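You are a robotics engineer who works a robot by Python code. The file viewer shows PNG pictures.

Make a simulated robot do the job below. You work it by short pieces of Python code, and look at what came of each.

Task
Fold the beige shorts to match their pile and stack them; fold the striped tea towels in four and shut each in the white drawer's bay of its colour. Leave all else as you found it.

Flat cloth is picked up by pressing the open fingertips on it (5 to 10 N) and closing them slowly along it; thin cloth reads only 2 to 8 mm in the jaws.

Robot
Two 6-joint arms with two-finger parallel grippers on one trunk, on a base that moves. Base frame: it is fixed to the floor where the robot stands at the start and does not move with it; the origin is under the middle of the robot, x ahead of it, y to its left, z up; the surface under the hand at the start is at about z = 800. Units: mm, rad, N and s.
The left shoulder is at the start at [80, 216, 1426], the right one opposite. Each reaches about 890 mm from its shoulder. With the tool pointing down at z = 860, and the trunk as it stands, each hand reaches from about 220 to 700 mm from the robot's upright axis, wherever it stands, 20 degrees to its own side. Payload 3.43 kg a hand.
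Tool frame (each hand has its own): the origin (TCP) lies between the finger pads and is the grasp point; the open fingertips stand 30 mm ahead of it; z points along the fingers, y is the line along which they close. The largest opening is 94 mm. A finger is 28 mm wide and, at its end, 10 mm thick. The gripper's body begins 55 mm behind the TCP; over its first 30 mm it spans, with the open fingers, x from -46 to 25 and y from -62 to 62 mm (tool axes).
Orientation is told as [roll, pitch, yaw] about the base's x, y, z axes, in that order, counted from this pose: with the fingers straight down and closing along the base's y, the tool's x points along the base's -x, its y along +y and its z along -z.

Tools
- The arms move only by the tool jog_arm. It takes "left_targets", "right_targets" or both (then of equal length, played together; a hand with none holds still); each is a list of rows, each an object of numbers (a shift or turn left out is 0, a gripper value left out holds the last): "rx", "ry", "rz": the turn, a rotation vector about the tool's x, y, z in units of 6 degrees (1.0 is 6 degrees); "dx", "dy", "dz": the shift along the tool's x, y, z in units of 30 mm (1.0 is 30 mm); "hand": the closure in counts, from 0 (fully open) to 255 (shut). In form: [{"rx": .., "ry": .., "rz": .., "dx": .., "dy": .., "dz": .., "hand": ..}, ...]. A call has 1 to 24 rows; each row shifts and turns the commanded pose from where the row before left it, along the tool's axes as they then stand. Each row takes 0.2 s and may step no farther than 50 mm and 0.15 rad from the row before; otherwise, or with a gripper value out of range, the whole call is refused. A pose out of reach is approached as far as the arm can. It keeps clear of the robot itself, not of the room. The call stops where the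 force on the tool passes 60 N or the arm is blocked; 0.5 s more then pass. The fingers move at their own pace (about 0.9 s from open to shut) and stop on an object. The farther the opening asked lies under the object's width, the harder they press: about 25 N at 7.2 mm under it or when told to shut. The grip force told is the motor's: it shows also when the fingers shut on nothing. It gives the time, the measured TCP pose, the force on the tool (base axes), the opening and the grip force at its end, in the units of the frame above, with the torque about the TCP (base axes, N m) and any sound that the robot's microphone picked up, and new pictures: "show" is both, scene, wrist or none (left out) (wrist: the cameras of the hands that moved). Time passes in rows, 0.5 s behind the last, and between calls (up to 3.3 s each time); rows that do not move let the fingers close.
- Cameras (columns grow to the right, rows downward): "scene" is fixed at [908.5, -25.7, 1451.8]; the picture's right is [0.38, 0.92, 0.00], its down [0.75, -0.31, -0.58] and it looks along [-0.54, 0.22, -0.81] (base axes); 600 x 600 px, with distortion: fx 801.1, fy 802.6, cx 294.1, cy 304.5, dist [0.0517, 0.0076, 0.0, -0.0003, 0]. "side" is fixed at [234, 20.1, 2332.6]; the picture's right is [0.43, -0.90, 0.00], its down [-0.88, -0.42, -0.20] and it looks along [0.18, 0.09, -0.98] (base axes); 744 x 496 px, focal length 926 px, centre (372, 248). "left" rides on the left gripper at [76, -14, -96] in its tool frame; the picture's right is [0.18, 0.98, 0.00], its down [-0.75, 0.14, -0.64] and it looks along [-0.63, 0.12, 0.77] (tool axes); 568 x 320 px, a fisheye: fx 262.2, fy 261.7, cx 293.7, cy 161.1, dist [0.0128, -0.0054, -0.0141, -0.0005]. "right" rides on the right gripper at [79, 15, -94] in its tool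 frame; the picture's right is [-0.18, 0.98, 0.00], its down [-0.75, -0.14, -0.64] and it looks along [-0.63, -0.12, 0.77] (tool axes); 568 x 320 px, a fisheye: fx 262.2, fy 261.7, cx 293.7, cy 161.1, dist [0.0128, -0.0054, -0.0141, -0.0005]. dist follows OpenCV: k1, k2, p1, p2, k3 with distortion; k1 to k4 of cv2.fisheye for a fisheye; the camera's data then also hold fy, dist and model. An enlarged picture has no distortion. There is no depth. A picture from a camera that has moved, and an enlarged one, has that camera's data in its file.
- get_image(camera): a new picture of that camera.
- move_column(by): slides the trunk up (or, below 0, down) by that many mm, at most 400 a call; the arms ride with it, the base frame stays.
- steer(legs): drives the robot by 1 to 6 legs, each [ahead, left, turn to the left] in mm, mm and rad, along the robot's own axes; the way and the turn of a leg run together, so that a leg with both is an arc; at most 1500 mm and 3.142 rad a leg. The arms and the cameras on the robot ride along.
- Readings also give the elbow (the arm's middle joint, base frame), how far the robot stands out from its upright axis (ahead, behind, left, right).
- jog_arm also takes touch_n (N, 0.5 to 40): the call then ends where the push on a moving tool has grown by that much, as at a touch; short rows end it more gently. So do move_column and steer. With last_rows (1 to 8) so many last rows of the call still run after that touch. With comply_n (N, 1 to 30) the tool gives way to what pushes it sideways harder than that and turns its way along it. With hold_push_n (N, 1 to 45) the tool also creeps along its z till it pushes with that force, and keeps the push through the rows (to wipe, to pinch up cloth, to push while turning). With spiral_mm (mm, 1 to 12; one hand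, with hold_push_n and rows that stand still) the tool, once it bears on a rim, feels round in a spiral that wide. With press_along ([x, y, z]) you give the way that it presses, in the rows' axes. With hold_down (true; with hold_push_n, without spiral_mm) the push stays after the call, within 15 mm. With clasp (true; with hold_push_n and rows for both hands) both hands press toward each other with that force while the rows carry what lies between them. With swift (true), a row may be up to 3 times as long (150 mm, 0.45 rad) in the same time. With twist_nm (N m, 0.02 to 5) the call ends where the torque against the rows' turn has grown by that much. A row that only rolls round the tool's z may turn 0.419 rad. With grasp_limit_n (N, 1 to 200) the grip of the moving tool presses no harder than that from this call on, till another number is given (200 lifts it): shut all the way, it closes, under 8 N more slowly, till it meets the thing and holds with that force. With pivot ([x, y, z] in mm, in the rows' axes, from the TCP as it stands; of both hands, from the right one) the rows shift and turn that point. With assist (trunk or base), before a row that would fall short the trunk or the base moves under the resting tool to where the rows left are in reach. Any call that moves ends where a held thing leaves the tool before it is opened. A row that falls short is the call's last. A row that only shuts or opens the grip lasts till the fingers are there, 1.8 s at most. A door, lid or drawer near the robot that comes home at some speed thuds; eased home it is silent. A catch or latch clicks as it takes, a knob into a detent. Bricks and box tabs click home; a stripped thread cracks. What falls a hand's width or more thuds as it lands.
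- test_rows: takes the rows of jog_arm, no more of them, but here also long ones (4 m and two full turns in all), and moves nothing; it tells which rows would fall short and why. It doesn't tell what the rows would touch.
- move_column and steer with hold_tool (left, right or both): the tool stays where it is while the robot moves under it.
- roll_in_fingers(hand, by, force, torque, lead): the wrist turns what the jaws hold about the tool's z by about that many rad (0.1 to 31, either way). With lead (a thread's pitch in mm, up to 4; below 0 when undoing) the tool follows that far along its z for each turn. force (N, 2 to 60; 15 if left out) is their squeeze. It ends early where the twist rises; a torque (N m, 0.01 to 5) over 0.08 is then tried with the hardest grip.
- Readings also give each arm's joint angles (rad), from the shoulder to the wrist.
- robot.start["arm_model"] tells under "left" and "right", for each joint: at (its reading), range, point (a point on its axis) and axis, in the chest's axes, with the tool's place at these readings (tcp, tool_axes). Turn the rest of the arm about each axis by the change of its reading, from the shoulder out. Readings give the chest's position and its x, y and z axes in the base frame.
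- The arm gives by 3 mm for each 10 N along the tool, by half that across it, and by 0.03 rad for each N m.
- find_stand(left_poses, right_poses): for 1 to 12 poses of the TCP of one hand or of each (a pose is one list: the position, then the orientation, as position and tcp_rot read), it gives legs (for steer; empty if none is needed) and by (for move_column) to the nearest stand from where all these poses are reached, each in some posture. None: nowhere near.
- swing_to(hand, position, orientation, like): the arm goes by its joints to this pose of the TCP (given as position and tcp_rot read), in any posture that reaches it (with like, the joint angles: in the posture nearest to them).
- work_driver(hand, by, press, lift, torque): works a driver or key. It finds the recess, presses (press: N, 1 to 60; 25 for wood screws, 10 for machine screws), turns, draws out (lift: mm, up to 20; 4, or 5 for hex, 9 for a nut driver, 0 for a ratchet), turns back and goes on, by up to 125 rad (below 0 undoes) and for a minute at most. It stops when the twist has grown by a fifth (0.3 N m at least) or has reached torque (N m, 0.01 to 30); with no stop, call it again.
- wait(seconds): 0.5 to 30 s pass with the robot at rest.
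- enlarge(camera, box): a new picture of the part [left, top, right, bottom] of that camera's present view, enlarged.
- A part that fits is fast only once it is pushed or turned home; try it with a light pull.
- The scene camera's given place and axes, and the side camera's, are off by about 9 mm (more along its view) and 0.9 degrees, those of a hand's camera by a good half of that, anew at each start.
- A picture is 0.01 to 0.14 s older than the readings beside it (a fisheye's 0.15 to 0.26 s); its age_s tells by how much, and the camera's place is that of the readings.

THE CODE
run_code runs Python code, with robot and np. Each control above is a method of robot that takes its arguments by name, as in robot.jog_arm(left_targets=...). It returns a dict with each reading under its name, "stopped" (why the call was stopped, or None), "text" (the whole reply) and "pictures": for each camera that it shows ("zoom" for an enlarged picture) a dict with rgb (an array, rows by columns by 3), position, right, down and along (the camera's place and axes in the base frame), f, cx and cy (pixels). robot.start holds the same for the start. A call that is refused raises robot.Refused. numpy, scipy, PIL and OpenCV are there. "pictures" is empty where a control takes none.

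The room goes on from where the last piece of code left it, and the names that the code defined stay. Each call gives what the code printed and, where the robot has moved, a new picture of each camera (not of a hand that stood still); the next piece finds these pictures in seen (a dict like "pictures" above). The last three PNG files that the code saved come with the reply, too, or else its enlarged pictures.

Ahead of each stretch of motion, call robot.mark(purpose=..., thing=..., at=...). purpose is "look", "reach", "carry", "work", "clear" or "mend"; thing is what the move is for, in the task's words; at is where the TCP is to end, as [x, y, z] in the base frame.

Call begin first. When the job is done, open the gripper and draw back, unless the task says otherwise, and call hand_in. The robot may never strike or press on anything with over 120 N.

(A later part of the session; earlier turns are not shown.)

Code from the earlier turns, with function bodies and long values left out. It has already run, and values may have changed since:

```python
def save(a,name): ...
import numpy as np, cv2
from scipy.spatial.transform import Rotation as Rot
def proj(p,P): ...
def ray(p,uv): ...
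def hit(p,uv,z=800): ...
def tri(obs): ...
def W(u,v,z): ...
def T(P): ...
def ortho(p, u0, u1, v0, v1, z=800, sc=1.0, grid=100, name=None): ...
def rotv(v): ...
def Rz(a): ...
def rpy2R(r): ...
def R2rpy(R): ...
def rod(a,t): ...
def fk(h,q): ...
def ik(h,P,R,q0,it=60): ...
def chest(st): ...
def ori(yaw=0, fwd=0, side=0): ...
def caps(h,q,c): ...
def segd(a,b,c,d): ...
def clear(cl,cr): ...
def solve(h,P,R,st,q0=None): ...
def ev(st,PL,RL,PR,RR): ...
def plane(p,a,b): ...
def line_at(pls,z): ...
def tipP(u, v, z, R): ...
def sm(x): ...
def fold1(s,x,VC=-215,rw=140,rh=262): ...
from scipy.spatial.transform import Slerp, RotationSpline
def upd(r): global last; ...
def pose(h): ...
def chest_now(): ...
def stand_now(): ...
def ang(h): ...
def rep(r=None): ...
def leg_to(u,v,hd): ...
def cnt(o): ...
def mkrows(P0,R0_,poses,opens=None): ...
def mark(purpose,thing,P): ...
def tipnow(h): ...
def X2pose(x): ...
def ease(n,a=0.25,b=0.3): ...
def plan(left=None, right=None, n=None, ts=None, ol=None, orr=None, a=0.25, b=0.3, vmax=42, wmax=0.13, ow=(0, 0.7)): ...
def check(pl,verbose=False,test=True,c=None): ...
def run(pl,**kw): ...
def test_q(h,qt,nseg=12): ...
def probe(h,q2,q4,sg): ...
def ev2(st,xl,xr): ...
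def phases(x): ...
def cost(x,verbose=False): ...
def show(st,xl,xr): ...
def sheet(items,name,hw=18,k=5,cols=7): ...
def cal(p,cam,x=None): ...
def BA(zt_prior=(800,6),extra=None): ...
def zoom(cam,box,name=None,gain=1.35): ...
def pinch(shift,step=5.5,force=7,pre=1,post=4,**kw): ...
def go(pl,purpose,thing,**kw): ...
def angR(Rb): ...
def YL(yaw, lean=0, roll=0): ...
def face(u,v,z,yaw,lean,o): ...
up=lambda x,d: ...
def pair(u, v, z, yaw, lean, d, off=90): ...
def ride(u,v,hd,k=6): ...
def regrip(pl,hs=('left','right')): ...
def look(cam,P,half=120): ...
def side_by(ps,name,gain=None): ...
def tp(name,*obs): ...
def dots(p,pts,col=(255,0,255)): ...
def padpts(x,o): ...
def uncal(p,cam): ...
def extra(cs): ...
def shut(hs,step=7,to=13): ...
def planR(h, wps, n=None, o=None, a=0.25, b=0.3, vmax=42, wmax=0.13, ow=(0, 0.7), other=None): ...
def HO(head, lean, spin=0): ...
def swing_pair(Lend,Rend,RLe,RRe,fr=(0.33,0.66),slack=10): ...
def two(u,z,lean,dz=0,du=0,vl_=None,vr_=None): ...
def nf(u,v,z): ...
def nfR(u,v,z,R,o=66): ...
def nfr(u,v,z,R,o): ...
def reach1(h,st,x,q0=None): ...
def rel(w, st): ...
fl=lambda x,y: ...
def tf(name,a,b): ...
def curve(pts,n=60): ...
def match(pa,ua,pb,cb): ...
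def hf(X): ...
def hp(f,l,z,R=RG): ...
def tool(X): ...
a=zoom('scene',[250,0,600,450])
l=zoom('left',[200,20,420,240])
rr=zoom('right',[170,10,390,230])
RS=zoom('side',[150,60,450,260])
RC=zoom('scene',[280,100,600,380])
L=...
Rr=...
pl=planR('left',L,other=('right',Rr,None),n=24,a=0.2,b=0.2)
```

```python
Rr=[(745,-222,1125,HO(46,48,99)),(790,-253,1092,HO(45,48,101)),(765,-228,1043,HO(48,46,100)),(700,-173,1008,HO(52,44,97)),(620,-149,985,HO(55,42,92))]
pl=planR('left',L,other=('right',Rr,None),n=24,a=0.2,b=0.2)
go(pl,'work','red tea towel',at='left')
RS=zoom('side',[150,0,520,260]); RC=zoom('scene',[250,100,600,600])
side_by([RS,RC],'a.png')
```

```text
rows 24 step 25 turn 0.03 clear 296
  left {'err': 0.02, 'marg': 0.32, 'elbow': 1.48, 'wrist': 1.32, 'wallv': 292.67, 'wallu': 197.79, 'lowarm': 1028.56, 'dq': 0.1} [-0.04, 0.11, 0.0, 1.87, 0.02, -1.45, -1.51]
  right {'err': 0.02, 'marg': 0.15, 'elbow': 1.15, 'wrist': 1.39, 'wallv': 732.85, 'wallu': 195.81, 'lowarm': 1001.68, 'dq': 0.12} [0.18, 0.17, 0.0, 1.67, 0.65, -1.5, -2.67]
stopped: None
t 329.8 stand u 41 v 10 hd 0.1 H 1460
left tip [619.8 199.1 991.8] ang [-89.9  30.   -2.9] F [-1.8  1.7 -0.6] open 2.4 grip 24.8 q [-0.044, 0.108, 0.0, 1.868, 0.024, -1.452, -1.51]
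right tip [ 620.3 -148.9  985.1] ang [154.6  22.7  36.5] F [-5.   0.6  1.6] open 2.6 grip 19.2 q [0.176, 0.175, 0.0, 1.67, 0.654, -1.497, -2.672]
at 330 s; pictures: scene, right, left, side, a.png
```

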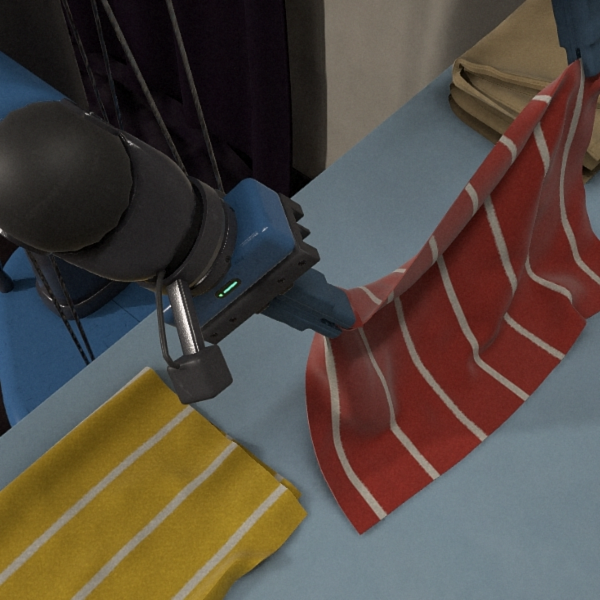

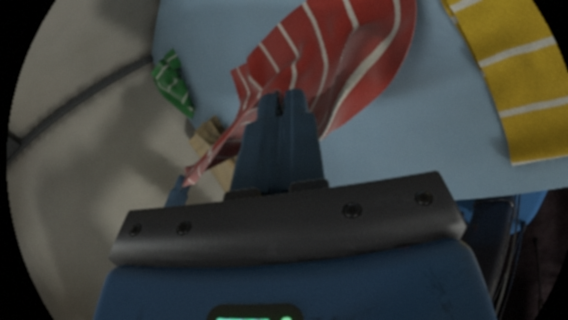

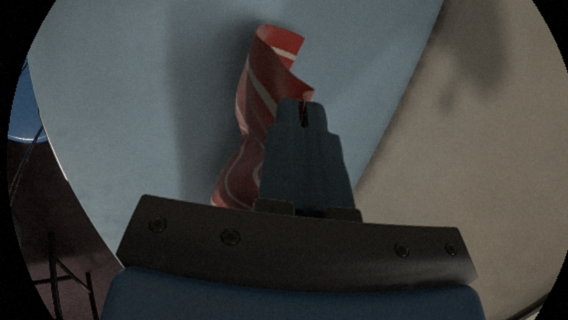

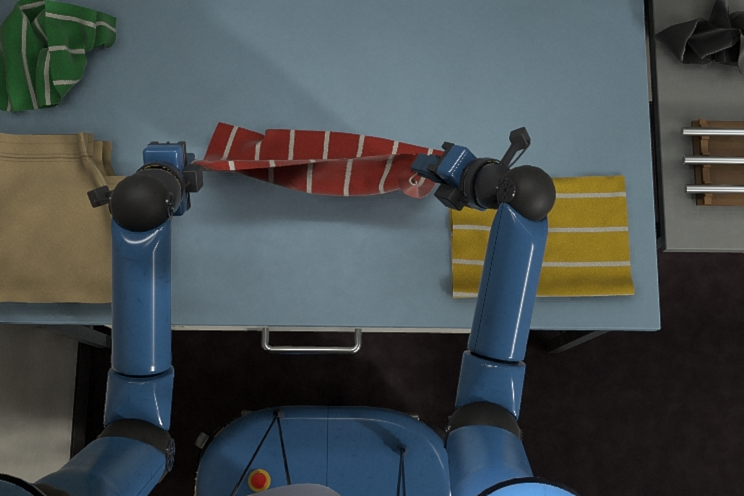

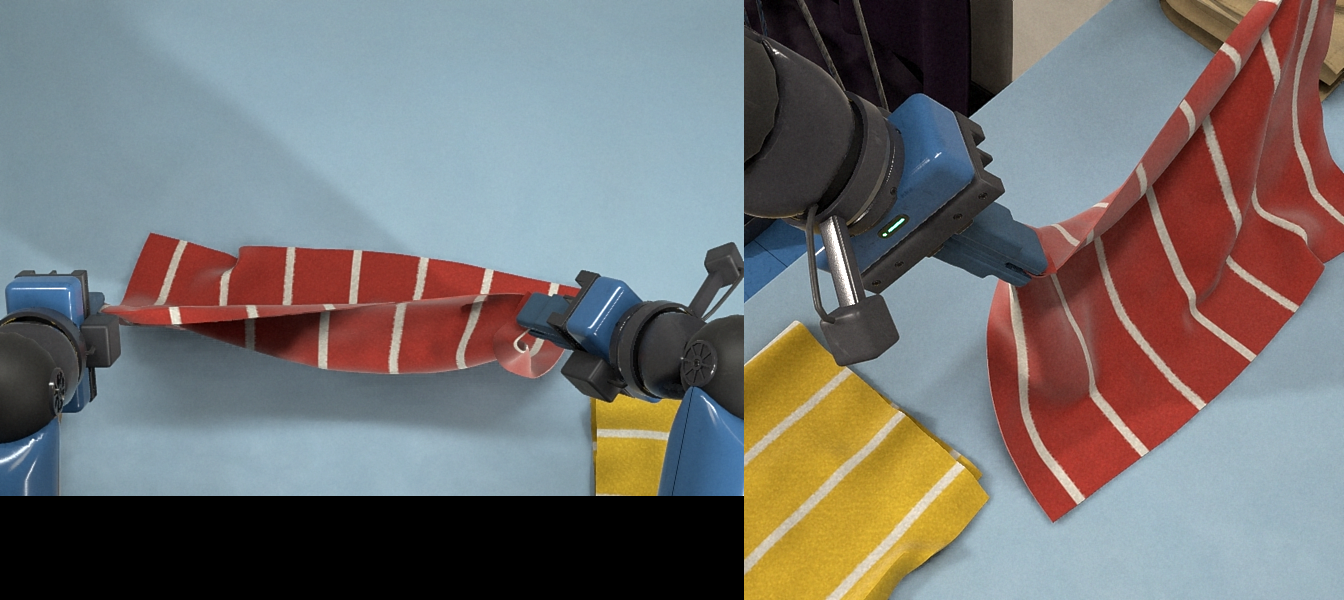

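```python
L=[(510,208,965,HO(-3,22,-86)),(400,208,945,HO(0,16,-88))]
Rr=[(510,-143,962,HO(58,38,82)),(400,-143,945,HO(60,34,74))]
pl=planR('left',L,other=('right',Rr,None),n=14,a=0.2,b=0.3)
go(pl,'work','red tea towel',at='left')
RS=zoom('side',[130,130,500,380]); RC=zoom('scene',[100,100,600,500])
side_by([RS,RC],'a.png'); ortho(RS,380,680,-260,280,z=802,sc=2,grid=50,name='b.png')
```

```text
rows 14 step 19 turn 0.03 clear 291
  left {'err': 0.02, 'marg': 0.31, 'elbow': 1.88, 'wrist': 1.46, 'wallv': 288.64, 'wallu': 369.77, 'lowarm': 999.27, 'dq': 0.05} [-0.08, -0.37, 0.0, 2.25, -0.02, -1.6, -1.46]
  right {'err': 0.03, 'marg': 0.34, 'elbow': 1.68, 'wrist': 1.5, 'wallv': 726.79, 'wallu': 352.05, 'lowarm': 976.97, 'dq': 0.05} [0.24, -0.38, 0.0, 2.16, 0.57, -1.59, -2.51]
stopped: None
t 333.2 stand u 40 v 10 hd 0.1 H 1460
left tip [399.9 207.1 945.5] ang [-87.8  16.3   0. ] F [-1.1  0.9  0.8] open 2.4 grip 25.1 q [-0.089, -0.377, 0.0, 2.257, -0.024, -1.597, -1.449]
right tip [ 399.3 -142.8  945.3] ang [138.4  16.3  30. ] F [-2.1  1.4  0.3] open 2.6 grip 19.5 q [0.234, -0.38, 0.0, 2.162, 0.562, -1.585, -2.505]
at 333 s; pictures: scene, right, left, side, a.png, b.png
```

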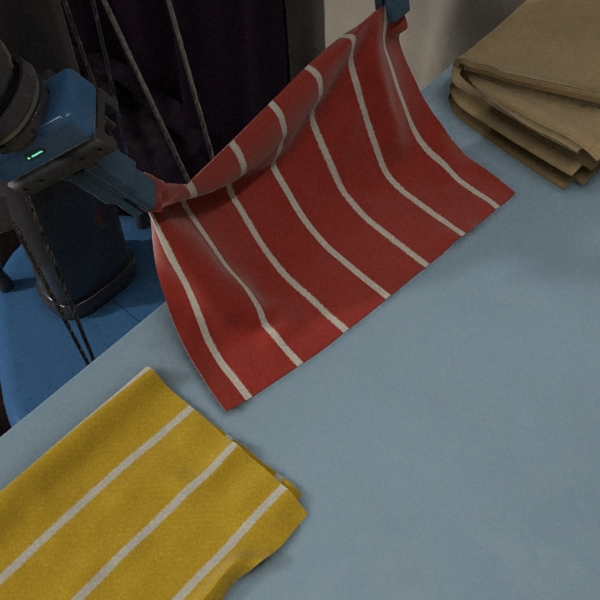

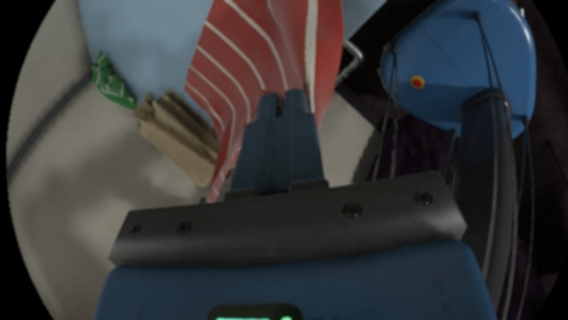

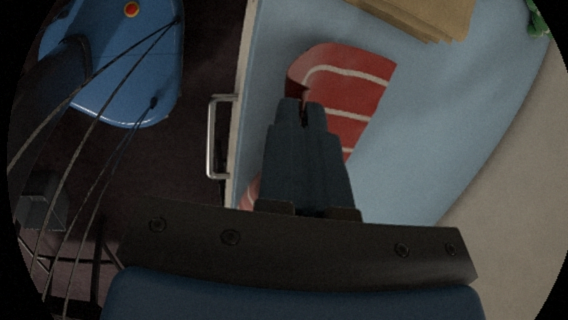

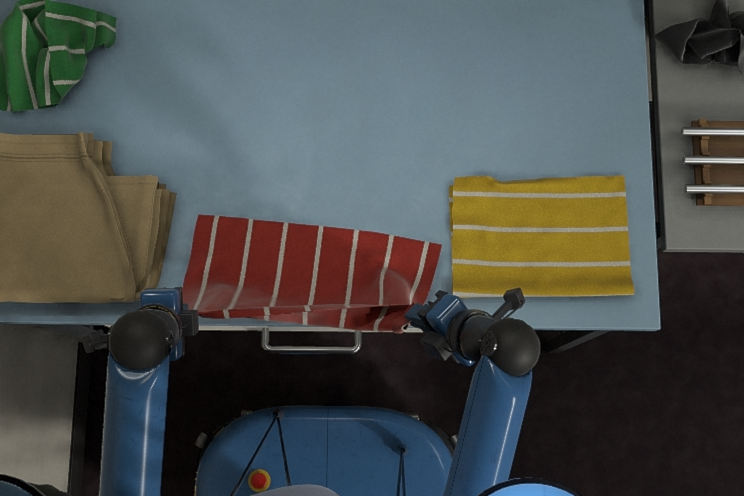

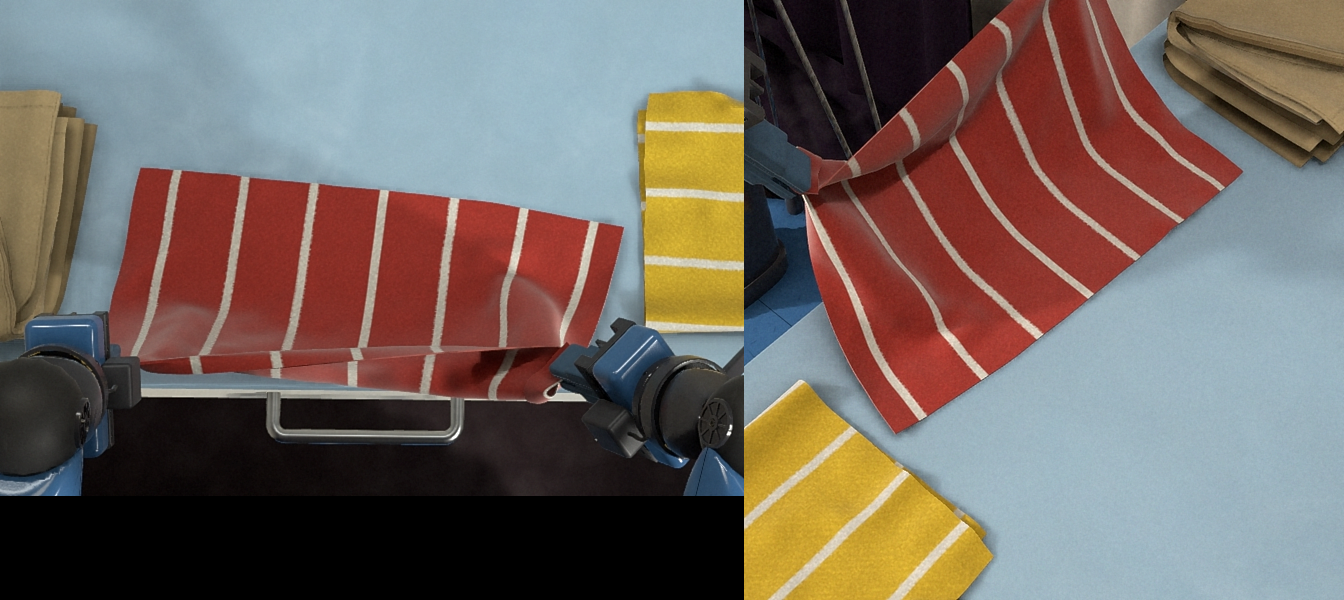

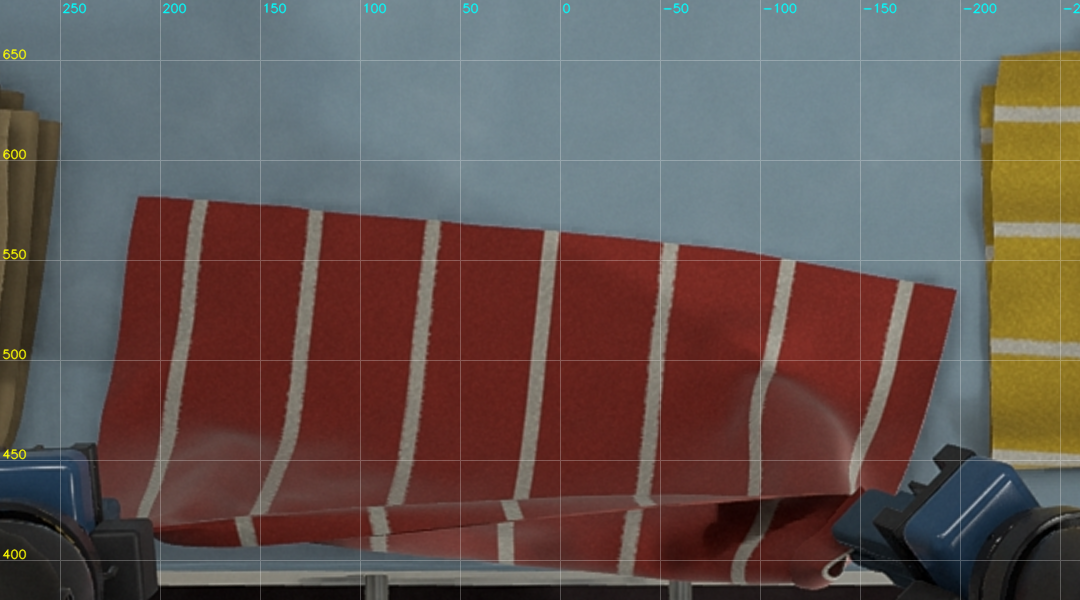

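```python
CL=np.array([582,211.]); CR=np.array([535,-198.]); a_=(CL-CR)/np.linalg.norm(CL-CR); n_=np.array([a_[1],-a_[0]])
def PL(n,z,R): c=CL-a_*18+n_*(n-146); return (c[0],c[1],800+z,R)
def PR(n,z,R): c=CR+a_*42+n_*(n-146); return (c[0],c[1],800+z,R)
L=[PL(8,126,HO(-4,10,-90)),PL(50,108,HO(-5,5,-90)),PL(88,72,HO(-6,-2,-90)),PL(110,38,HO(-6.5,-6,-90)),PL(118,20,HO(-6.5,-8,-90))]
Rr=[PR(20,128,HO(66,32,68)),PR(54,108,HO(76,30,58)),PR(90,72,HO(88,28,46)),PR(112,38,HO(96,27,38)),PR(120,20,HO(100,26,34))]
pl=planR('left',L,other=('right',Rr,None),n=18,a=0.2,b=0.3)
for x,y in list(zip(pl['poses']['left'],pl['poses']['right']))[::2]:
    A=T(x[0]+30*x[1][:,2]); B=T(y[0]+30*y[1][:,2]); print(A.round(0),B.round(0),np.linalg.norm(A-B).round(0))
check(pl)
```

```text
[403. 207. 944.] [ 400. -143.  944.] 350.0
[421. 209. 936.] [ 405. -142.  937.] 351.0
[446. 209. 925.] [ 416. -142.  927.] 352.0
[472. 206. 914.] [ 437. -144.  915.] 352.0
[496. 203. 900.] [ 458. -147.  900.] 352.0
[516. 201. 880.] [ 478. -149.  880.] 352.0
[533. 199. 858.] [ 494. -151.  858.] 352.0
[545. 197. 836.] [ 507. -153.  836.] 352.0
[551. 196. 822.] [ 513. -153.  822.] 352.0
rows 18 step 15 turn 0.04 clear 280
  left {'err': 0.04, 'marg': 0.26, 'elbow': 1.1, 'wrist': 1.58, 'wallv': 287.85, 'wallu': 364.43, 'lowarm': 882.09, 'dq': 0.09} [-0.07, 0.34, 0.0, 1.1, -0.01, -1.58, -1.61]
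  right {'err': 0.03, 'marg': 0.32, 'elbow': 1.24, 'wrist': 1.57, 'wallv': 726.1, 'wallu': 411.19, 'lowarm': 871.41, 'dq': 0.08} [0.12, 0.19, 0.0, 1.24, 0.43, -1.57, -2.49]
  test: every row is in reach
at 333 s; pictures: scene, side
```

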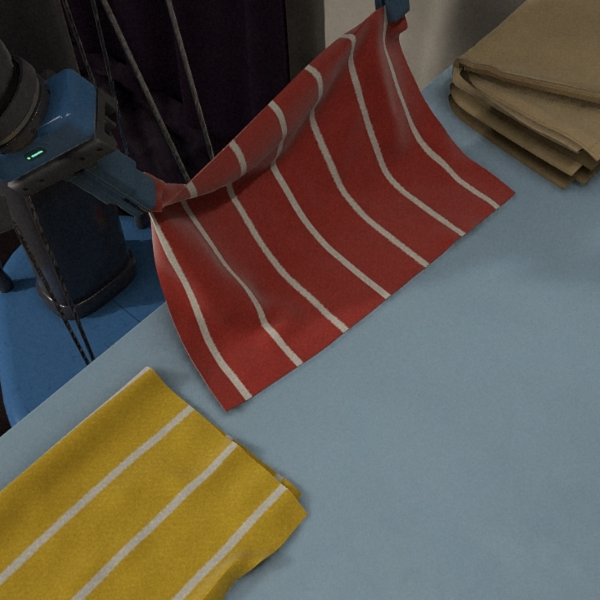

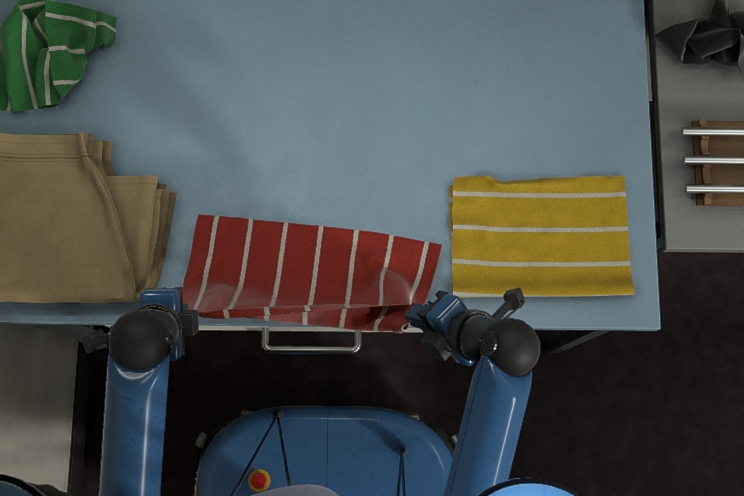

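```python
Rr=[PR(20,128,HO(66,32,73)),PR(54,108,HO(76,30,67)),PR(90,72,HO(88,28,58)),PR(112,38,HO(96,27,52)),PR(120,20,HO(100,26,50))]
pl=planR('left',L,other=('right',Rr,None),n=18,a=0.2,b=0.3)
go(pl,'work','red tea towel',at='left')
RS=zoom('side',[130,130,500,380]); RC=zoom('scene',[100,100,600,500])
side_by([RS,RC],'a.png'); ortho(RS,380,680,-260,280,z=802,sc=2,grid=50,name='b.png')
l=zoom('left',[170,0,450,280]); rr=zoom('right',[140,0,420,280]); side_by([l,rr],'c.png')
```

```text
rows 18 step 15 turn 0.04 clear 277
  left {'err': 0.04, 'marg': 0.26, 'elbow': 1.1, 'wrist': 1.58, 'wallv': 287.85, 'wallu': 364.43, 'lowarm': 882.09, 'dq': 0.09} [-0.07, 0.34, 0.0, 1.1, -0.01, -1.58, -1.61]
  right {'err': 0.03, 'marg': 0.24, 'elbow': 1.24, 'wrist': 1.57, 'wallv': 726.1, 'wallu': 394.34, 'lowarm': 867.58, 'dq': 0.08} [0.12, 0.19, 0.0, 1.24, 0.43, -1.57, -2.77]
stopped: None
t 337.9 stand u 41 v 10 hd 0.1 H 1460
left tip [551.6 196.5 819.3] ang [-96.3  -8.2   0.8] F [-0.3  1.2  0.4] open 2.4 grip 24.6 q [-0.072, 0.34, 0.0, 1.098, -0.003, -1.58, -1.611]
right tip [ 513.3 -153.3  819.4] ang [148.8  -4.5  25.6] F [-0.7  0.3  0.7] open 2.6 grip 19.2 q [0.12, 0.187, 0.0, 1.246, 0.431, -1.574, -2.761]
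at 338 s; pictures: scene, right, left, side, a.png, b.png, c.png
```

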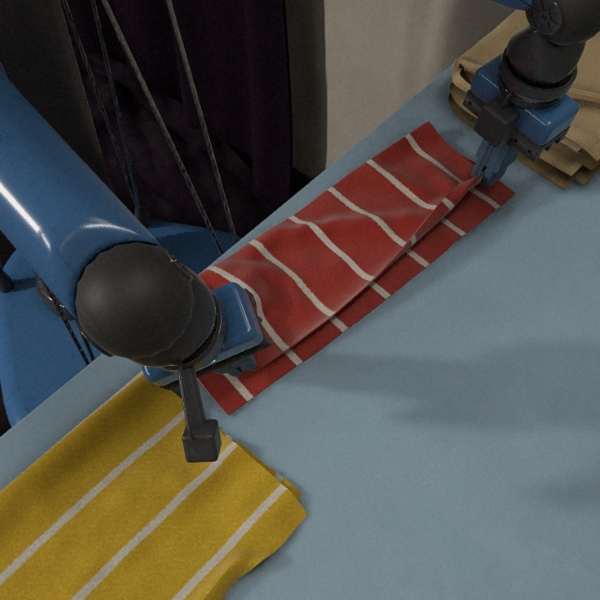

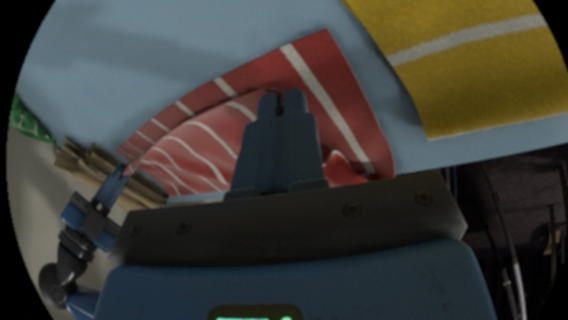

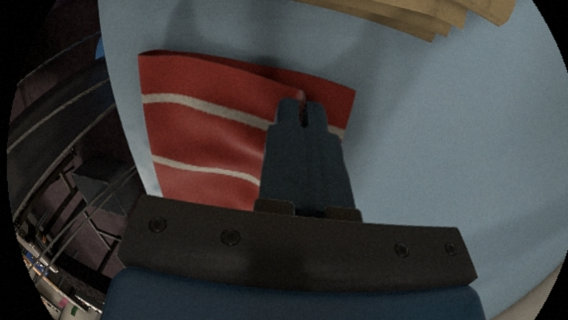

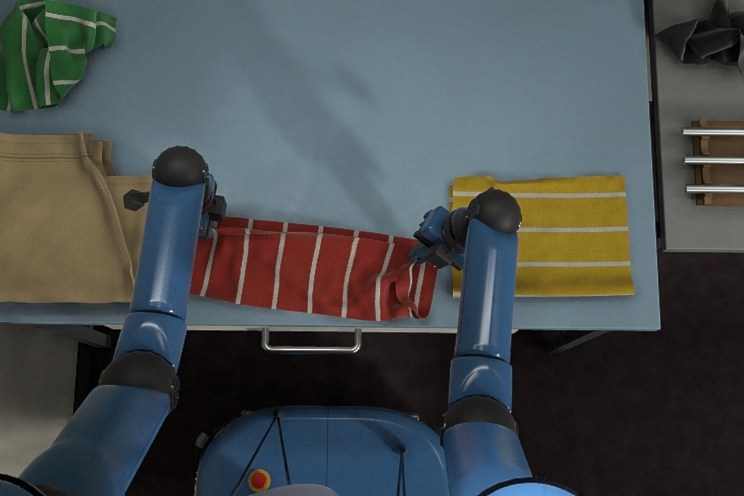

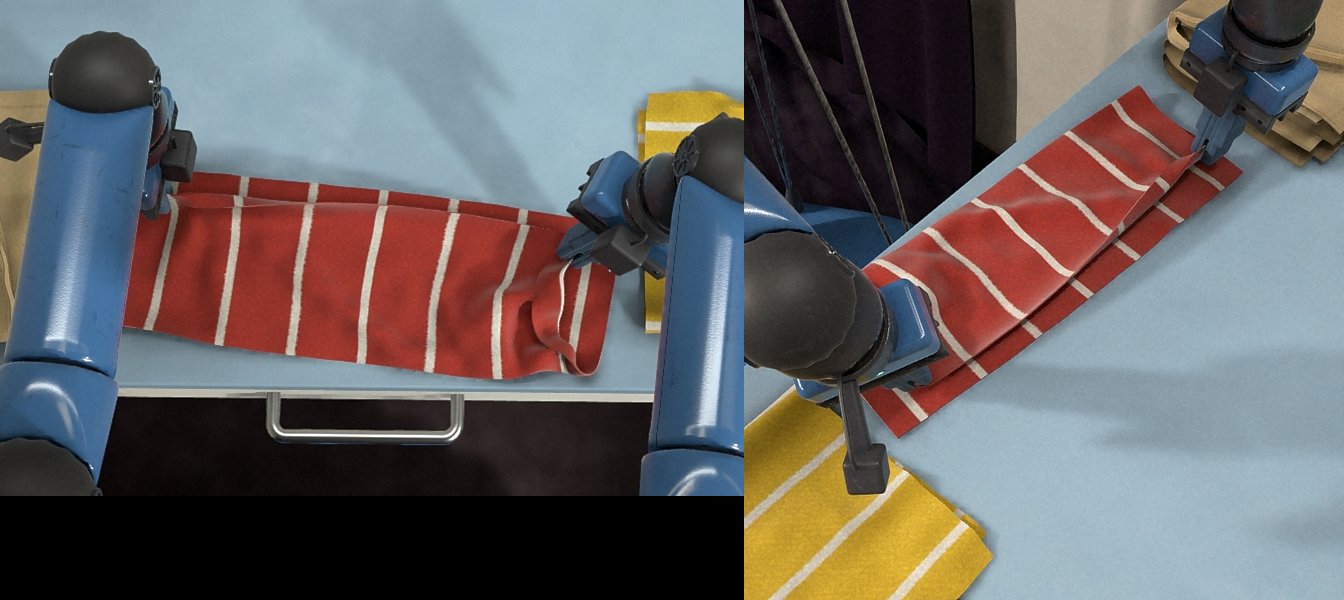

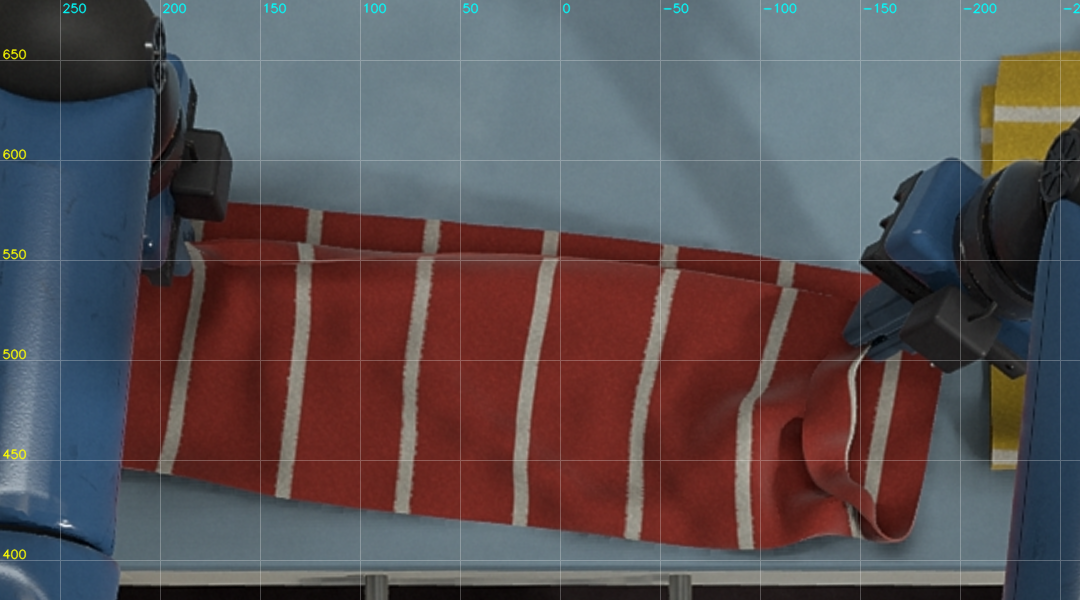

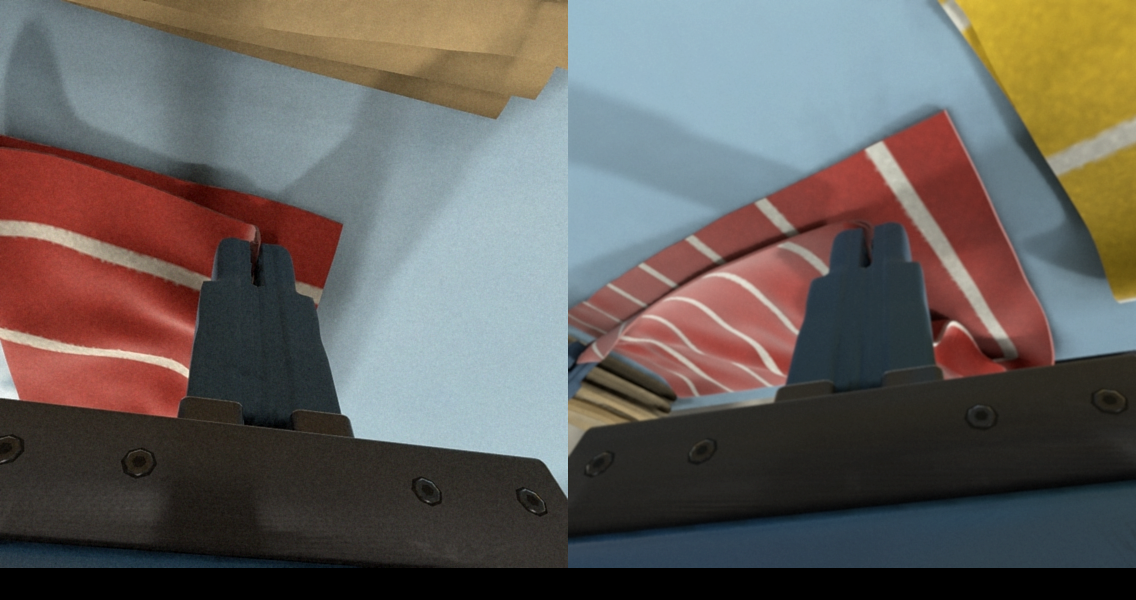

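```python
pl=planR('left',[PL(126,12,HO(-6.5,-8,-90))],other=('right',[PR(128,14,HO(100,22,52))],None),n=4)
go(pl,'work','red tea towel',at='left')
def inner(u,v,z,R,o,out):
    # pose that puts the pad of the finger opposite to direction 'out' at (u,v), its lowest corner at z
    y=T(R[:,1]); y=y*np.sign(y[:2]@np.array(out)); x=T(R[:,0])
    return tuple(np.array([u,v,z+14*abs(x[2])])+y*o/2)+(R,)
OUT=(0.4,-0.9)
Ra=HO(100,10,55); Rb=HO(100,-4,60)
mark('clear','red tea towel',W(525,-200,806))
r=upd(robot.jog_arm(right_targets=[{'hand':cnt(13)}]))
wr=[inner(514,-143,812,Ra,26,OUT),inner(509,-139,806.5,Rb,36,OUT),inner(513,-165,805.8,Rb,36,OUT),inner(516,-186,805.8,Rb,36,OUT)]
pl=planR('right',wr,n=14,o=36,ow=(0,0.45),a=0.1,b=0.2)
for p,rw in zip(pl['poses']['right'],pl['rows']['right']):
    y=T(p[1][:,1]); y=y*np.sign(y[:2]@np.array(OUT)); o_=94*(1-rw.get('hand',0)/255); c=T(p[0]+30*p[1][:,2]); print((c-y*o_/2).round(1),(c+y*o_/2).round(1),round(o_))
check(pl)
RS=zoom('side',[330,200,500,340]); rr=zoom('right',[140,0,420,280]); side_by([RS,rr],'a.png')
```

```text
rows 4 step 3 turn 0.02 clear 269
  left {'err': 0.05, 'marg': 0.44, 'elbow': 1.02, 'wrist': 1.53, 'wallv': 303.48, 'wallu': 356.47, 'lowarm': 874.09, 'dq': 0.02} [-0.07, 0.38, 0.0, 1.02, -0.01, -1.53, -1.61]
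  right {'err': 0.03, 'marg': 0.23, 'elbow': 1.23, 'wrist': 1.54, 'wallv': 726.73, 'wallu': 385.68, 'lowarm': 865.66, 'dq': 0.02} [0.09, 0.2, 0.0, 1.23, 0.37, -1.54, -2.77]
stopped: None
t 339.3 stand u 41 v 10 hd 0.1 H 1460
left tip [559.3 195.3 811.4] ang [-96.8  -8.1   0.9] F [-1.   1.6 -0.2] open 2.4 grip 24.8 q [-0.073, 0.377, 0.0, 1.016, -0.003, -1.536, -1.616]
right tip [ 521.6 -154.2  814. ] ang [151.6  -3.7  22.1] F [-1.1 -0.6 -0.6] open 2.6 grip 19.2 q [0.091, 0.201, 0.0, 1.23, 0.377, -1.539, -2.779]
[ 523.7 -147.4  815.8] [ 516.1 -161.   811.2] 16
[ 520.8 -145.8  815.5] [ 511.7 -162.7  810.5] 20
[ 518.3 -144.1  815.1] [ 507.7 -164.5  810. ] 24
[ 516.2 -142.4  814.5] [ 504.3 -166.4  809.6] 27
[ 514.9 -140.6  813.6] [ 501.7 -168.7  809.3] 31
[ 513.9 -138.8  812.4] [ 499.7 -170.6  809.3] 35
[ 512.5 -137.9  810.8] [ 498.6 -171.2  809.4] 36
[ 511.1 -137.7  809.3] [ 497.9 -171.3  809.5] 36
[ 509.9 -138.   807.9] [ 497.2 -171.8  809.4] 36
[ 509.  -138.9  807. ] [ 496.7 -172.8  809.2] 36
[ 511.  -152.3  806.4] [ 498.6 -186.2  808.7] 36
[ 513.8 -170.   806.3] [ 501.4 -203.8  808.5] 36
[ 515.4 -181.6  806.3] [ 503.1 -215.5  808.5] 36
[ 516.  -185.9  806.3] [ 503.7 -219.8  808.5] 36
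rows 14 step 18 turn 0.06 clear 225
  right {'err': 0.03, 'marg': 0.23, 'elbow': 1.25, 'wrist': 1.48, 'wallv': 677.91, 'wallu': 387.44, 'lowarm': 866.04, 'dq': 0.06} [-0.05, 0.1, 0.0, 1.39, -0.07, -1.48, -2.74]
  test: every row is in reach
at 340 s; pictures: scene, right, left, side, a.png
```

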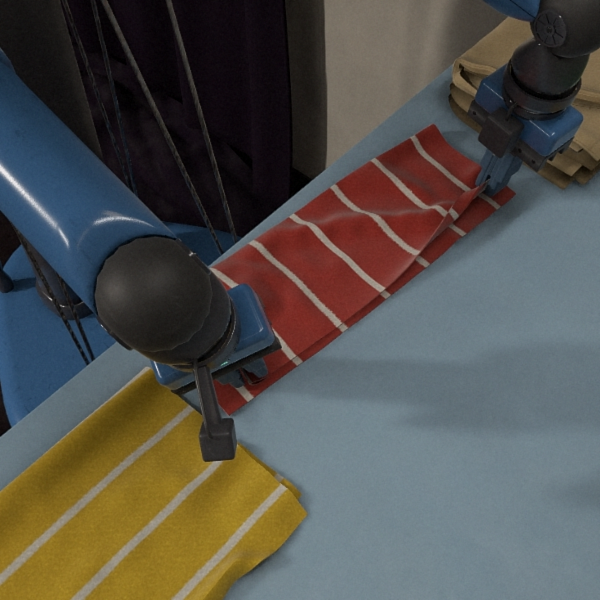

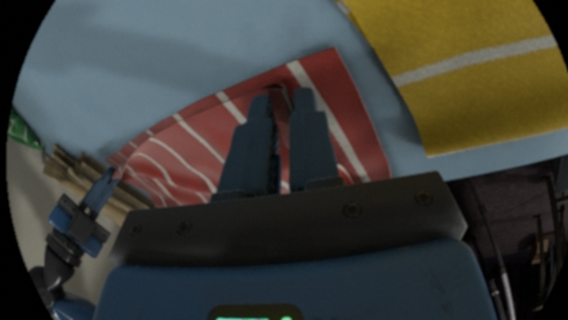

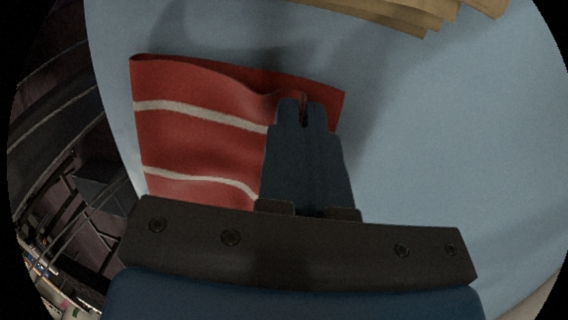

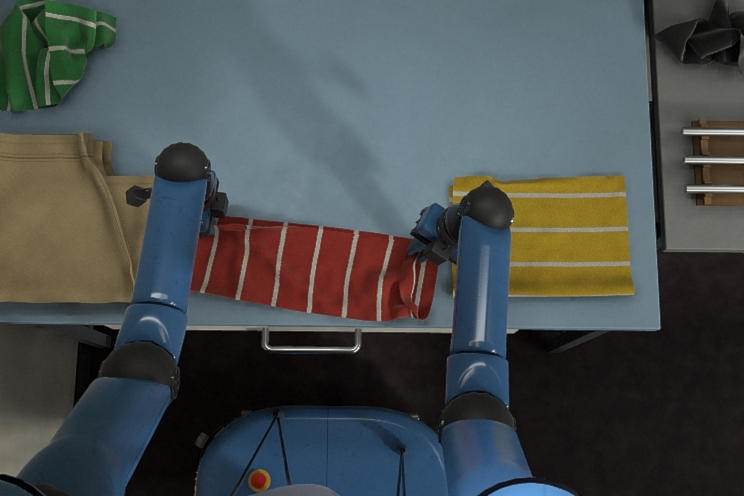

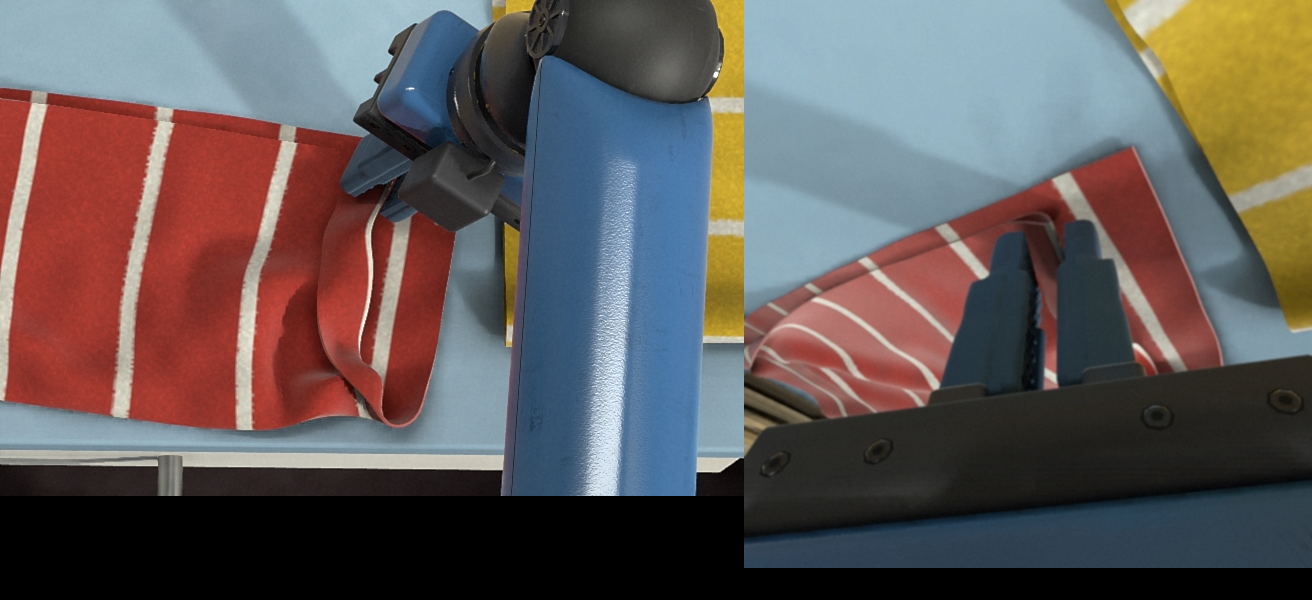

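```python
OUT=(0.0,-1)
Ra=HO(95,6,62); Rb=HO(92,-14,74)
wr=[inner(512,-140,826,Ra,30,OUT),inner(490,-112,824,HO(93,-8,70),48,OUT),inner(478,-105,809,Rb,48,OUT),inner(478,-113,806,Rb,48,OUT),inner(484,-150,805.8,Rb,48,OUT),inner(500,-170,805.8,Rb,48,OUT),inner(520,-186,806,Rb,48,OUT),inner(530,-200,822,Rb,48,OUT)]
pl=planR('right',wr,n=24,o=48,ow=(0.04,0.3),a=0.1,b=0.12)
for p,rw in zip(pl['poses']['right'],pl['rows']['right']):
    y=T(p[1][:,1]); y=y*np.sign(y[:2]@np.array(OUT)); o_=94*(1-rw.get('hand',220)/255); c=T(p[0]+30*p[1][:,2]); print((c-y*o_/2).round(1),(c+y*o_/2).round(1),round(o_))
go(pl,'work','red tea towel')
RS=zoom('side',[330,200,500,340]); rr=zoom('right',[100,0,420,320]); side_by([RS,rr],'a.png')
RC=zoom('scene',[100,200,400,450]); side_by([RC],'b.png')
```

```text
[ 524.4 -149.3  816.4] [ 518.3 -160.1  812.6] 13
[ 524.  -147.9  819. ] [ 515.5 -163.5  814.1] 18
[ 522.8 -145.9  821.7] [ 512.2 -166.7  816.1] 24
[ 521.4 -143.2  824. ] [ 508.5 -169.5  818. ] 30
[ 519.6 -140.1  825.7] [ 504.8 -171.7  819.9] 35
[ 517.7 -136.4  826.9] [ 501.  -173.7  821.6] 41
[ 515.6 -132.4  827.5] [ 497.2 -175.3  823. ] 47
[ 512.2 -129.7  827.4] [ 494.  -174.   824.5] 48
[ 507.9 -126.3  827.2] [ 490.4 -171.   826. ] 48
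[ 503.1 -122.3  826.8] [ 486.4 -167.2  827.4] 48
[ 498.1 -118.   826.3] [ 482.3 -163.2  828.8] 48
[ 492.9 -114.   825.4] [ 478.2 -159.4  830.2] 48
[ 487.6 -110.6  823.5] [ 474.1 -156.   830.8] 48
[ 481.3 -106.9  817. ] [ 469.  -152.2  826.9] 48
[ 478. -105.  810.] [ 466.3 -150.2  821.2] 48
[ 478.3 -119.4  806.9] [ 466.7 -164.5  818. ] 48
[ 479.8 -135.2  806.8] [ 468.1 -180.4  817.9] 48
[ 483.8 -149.5  806.7] [ 472.1 -194.7  817.9] 48
[ 492.2 -161.9  806.7] [ 480.5 -207.   817.9] 48
[ 503.2 -172.8  806.7] [ 491.5 -218.   817.9] 48
[ 515.8 -182.4  806.9] [ 504.2 -227.5  818. ] 48
[ 524.5 -191.1  809.8] [ 512.8 -236.2  820.9] 48
[ 528.8 -197.7  818.9] [ 517.2 -242.8  830.1] 48
[ 530.  -200.   822.9] [ 518.3 -245.2  834.1] 48
rows 24 step 16 turn 0.06 clear 185
  right {'err': 0.03, 'marg': 0.21, 'elbow': 1.24, 'wrist': 1.51, 'wallv': 631.67, 'wallu': 381.92, 'lowarm': 866.48, 'dq': 0.05} [-0.1, 0.14, 0.0, 1.39, -0.24, -1.55, -2.79]
stopped: None
t 345.3 stand u 41 v 10 hd 0.1 H 1460
left tip [559.3 195.3 811.4] ang [-96.8  -8.1   0.9] F [-0.8  1.7 -0.1] open 2.4 grip 25.1 q [-0.073, 0.375, 0.0, 1.018, -0.003, -1.536, -1.616]
right tip [ 524.5 -223.1  829.1] ang [165.8   0.7 -14.1] F [-0.4 -1.5  0.3] open 46.6 grip 0.1 q [-0.098, 0.138, 0.0, 1.395, -0.246, -1.545, -2.787]
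at 345 s; pictures: scene, right, side, a.png, b.png
```

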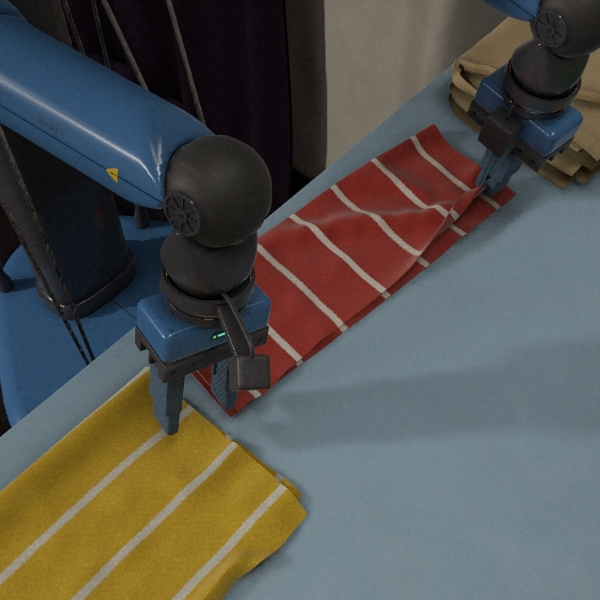

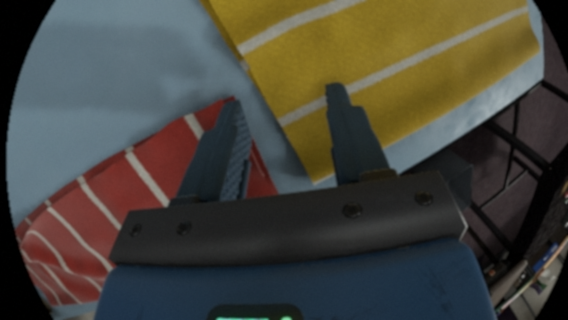

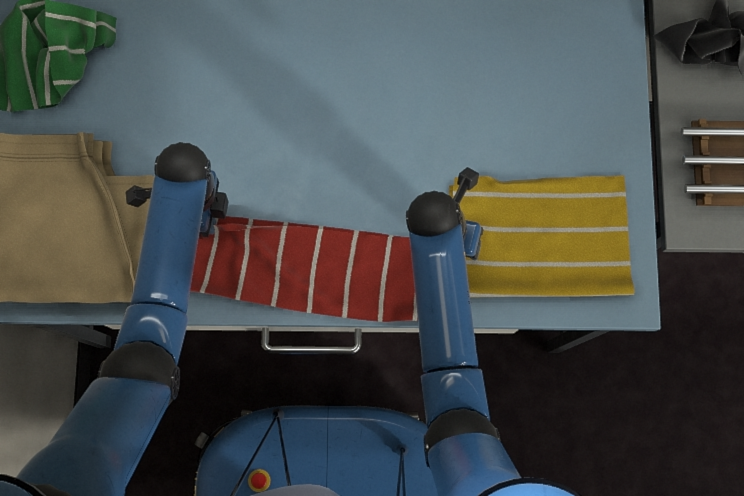

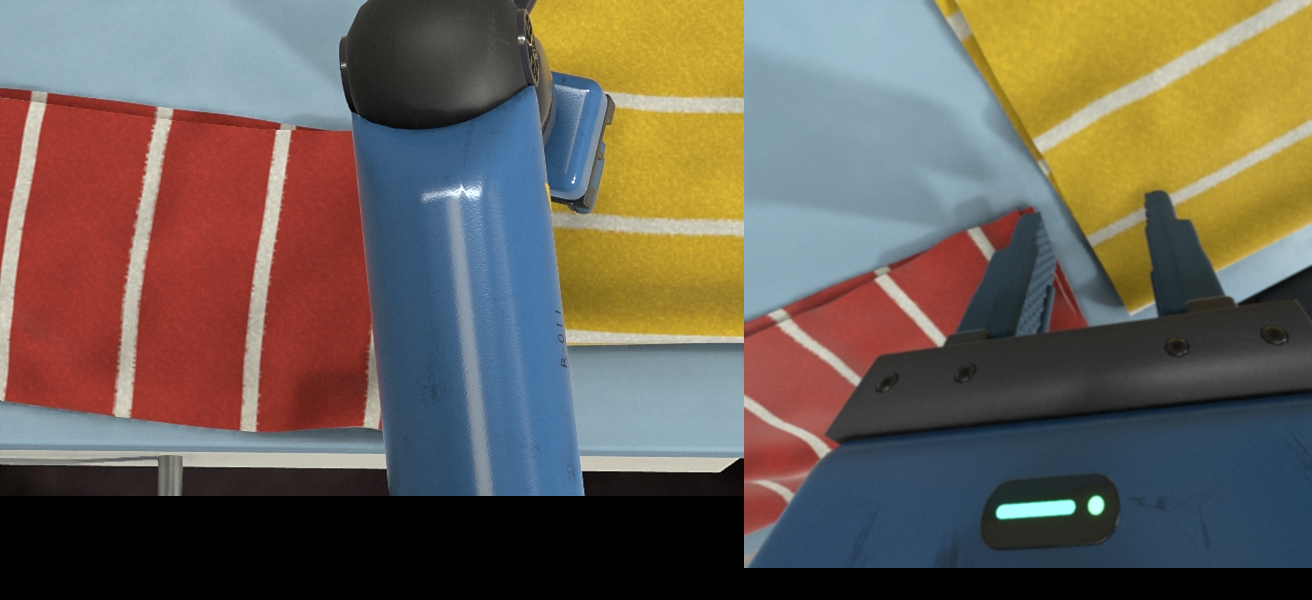

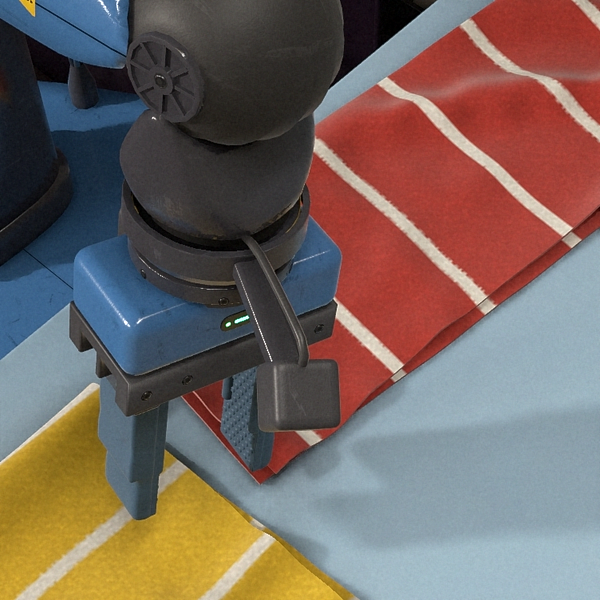

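```python
OUT=(1,0)
mark('clear','red tea towel',W(610,70,850))
r=upd(robot.jog_arm(left_targets=[{'hand':cnt(13)}]))
Ra=HO(-6.5,-2,-90); Rb=HO(-10,8,-92); Rc=HO(-25,9,-92)
wl=[inner(549,196,811,Ra,24,OUT),inner(547,195,806.5,Rb,34,OUT),inner(572,190,806,Rb,34,OUT),inner(571,150,806,Rc,34,OUT),inner(566,105,806,Rc,34,OUT),inner(582,80,807,Rc,34,OUT),inner(600,80,860,HO(-15,18,-85),34,OUT)]
t=tipnow('right'); R0r=pose('right')[1]; R1r=HO(20,30,80); sl=Slerp([0,1],Rot.from_matrix([R0r,R1r]))
wr=[(t[0]+f*50,t[1]+f*10,t[2]+dz,sl(f).as_matrix()) for f,dz in zip((0.02,0.08,0.2,0.42,0.65,0.82,1),(12,30,55,90,125,150,170))]
pl=planR('left',wl,n=24,o=34,ow=(0,0.2),a=0.1,b=0.15,other=('right',wr,None))
for p,rw in zip(pl['poses']['left'],pl['rows']['left']):
    y=T(p[1][:,1]); y=y*np.sign(y[:2]@np.array(OUT)); o_=94*(1-rw.get('hand',220)/255); c=T(p[0]+30*p[1][:,2]); print((c-y*o_/2).round(1),round(o_),end=' | ')
go(pl,'clear','red tea towel',at='left')
RS=zoom('side',[130,130,500,380]); RC=zoom('scene',[150,80,560,450])
side_by([RS,RC],'a.png')
```

```text
[551.5 196.2 812. ] 17 | [550.  196.  811.3] 21 | [548.6 195.7 809.9] 26 | [547.1 195.4 808. ] 31 | [547.2 195.  806.5] 34 | [558.1 193.  806.1] 34 | [571.3 190.3 806.1] 34 | [575.1 185.2 806.2] 34 | [574.8 175.1 806.2] 34 | [572.7 162.6 806.2] 34 | [571.1 150.7 806.1] 34 | [569.8 139.7 806. ] 34 | [567.7 128.  806. ] 34 | [565.9 116.6 806. ] 34 | [565.8 106.7 806.1] 34 | [568.8  97.5 806.2] 34 | [574.8  87.7 806.6] 34 | [580.8  80.8 807. ] 34 | [585.2  78.1 809.2] 34 | [589.4  76.1 817.5] 34 | [593.4  75.5 830.6] 34 | [596.9  76.7 845.1] 34 | [599.2  78.9 856.3] 34 | [600.   80.  860.4] 34 | rows 24 step 15 turn 0.09 clear 219
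  left {'err': 0.04, 'marg': 0.49, 'elbow': 1.04, 'wrist': 1.23, 'wallv': 303.15, 'wallu': 349.93, 'lowarm': 869.53, 'dq': 0.08} [-0.3, 0.25, 0.0, 1.34, -0.01, -1.28, -1.45]
  right {'err': 0.01, 'marg': 0.22, 'elbow': 1.4, 'wrist': 1.55, 'wallv': 726.98, 'wallu': 382.31, 'lowarm': 887.72, 'dq': 0.06} [0.14, 0.02, 0.0, 2.0, 0.24, -1.55, -1.83]
stopped: None
t 351.4 stand u 41 v 10 hd 0.1 H 1460
left tip [616.3  77.  865.9] ang [-100.4   17.3   -4.6] F [-2.5  0.4 -1.7] open 33.8 grip 0.1 q [-0.3, 0.255, 0.0, 1.34, -0.014, -1.285, -1.442]
right tip [ 575.1 -212.7  998.7] ang [102.9  28.   11.2] F [-3.1 -0.  -0.7] open 46.6 grip 0.3 q [0.138, 0.021, 0.0, 1.997, 0.234, -1.546, -1.833]
at 351 s; pictures: scene, right, left, side, a.png
```

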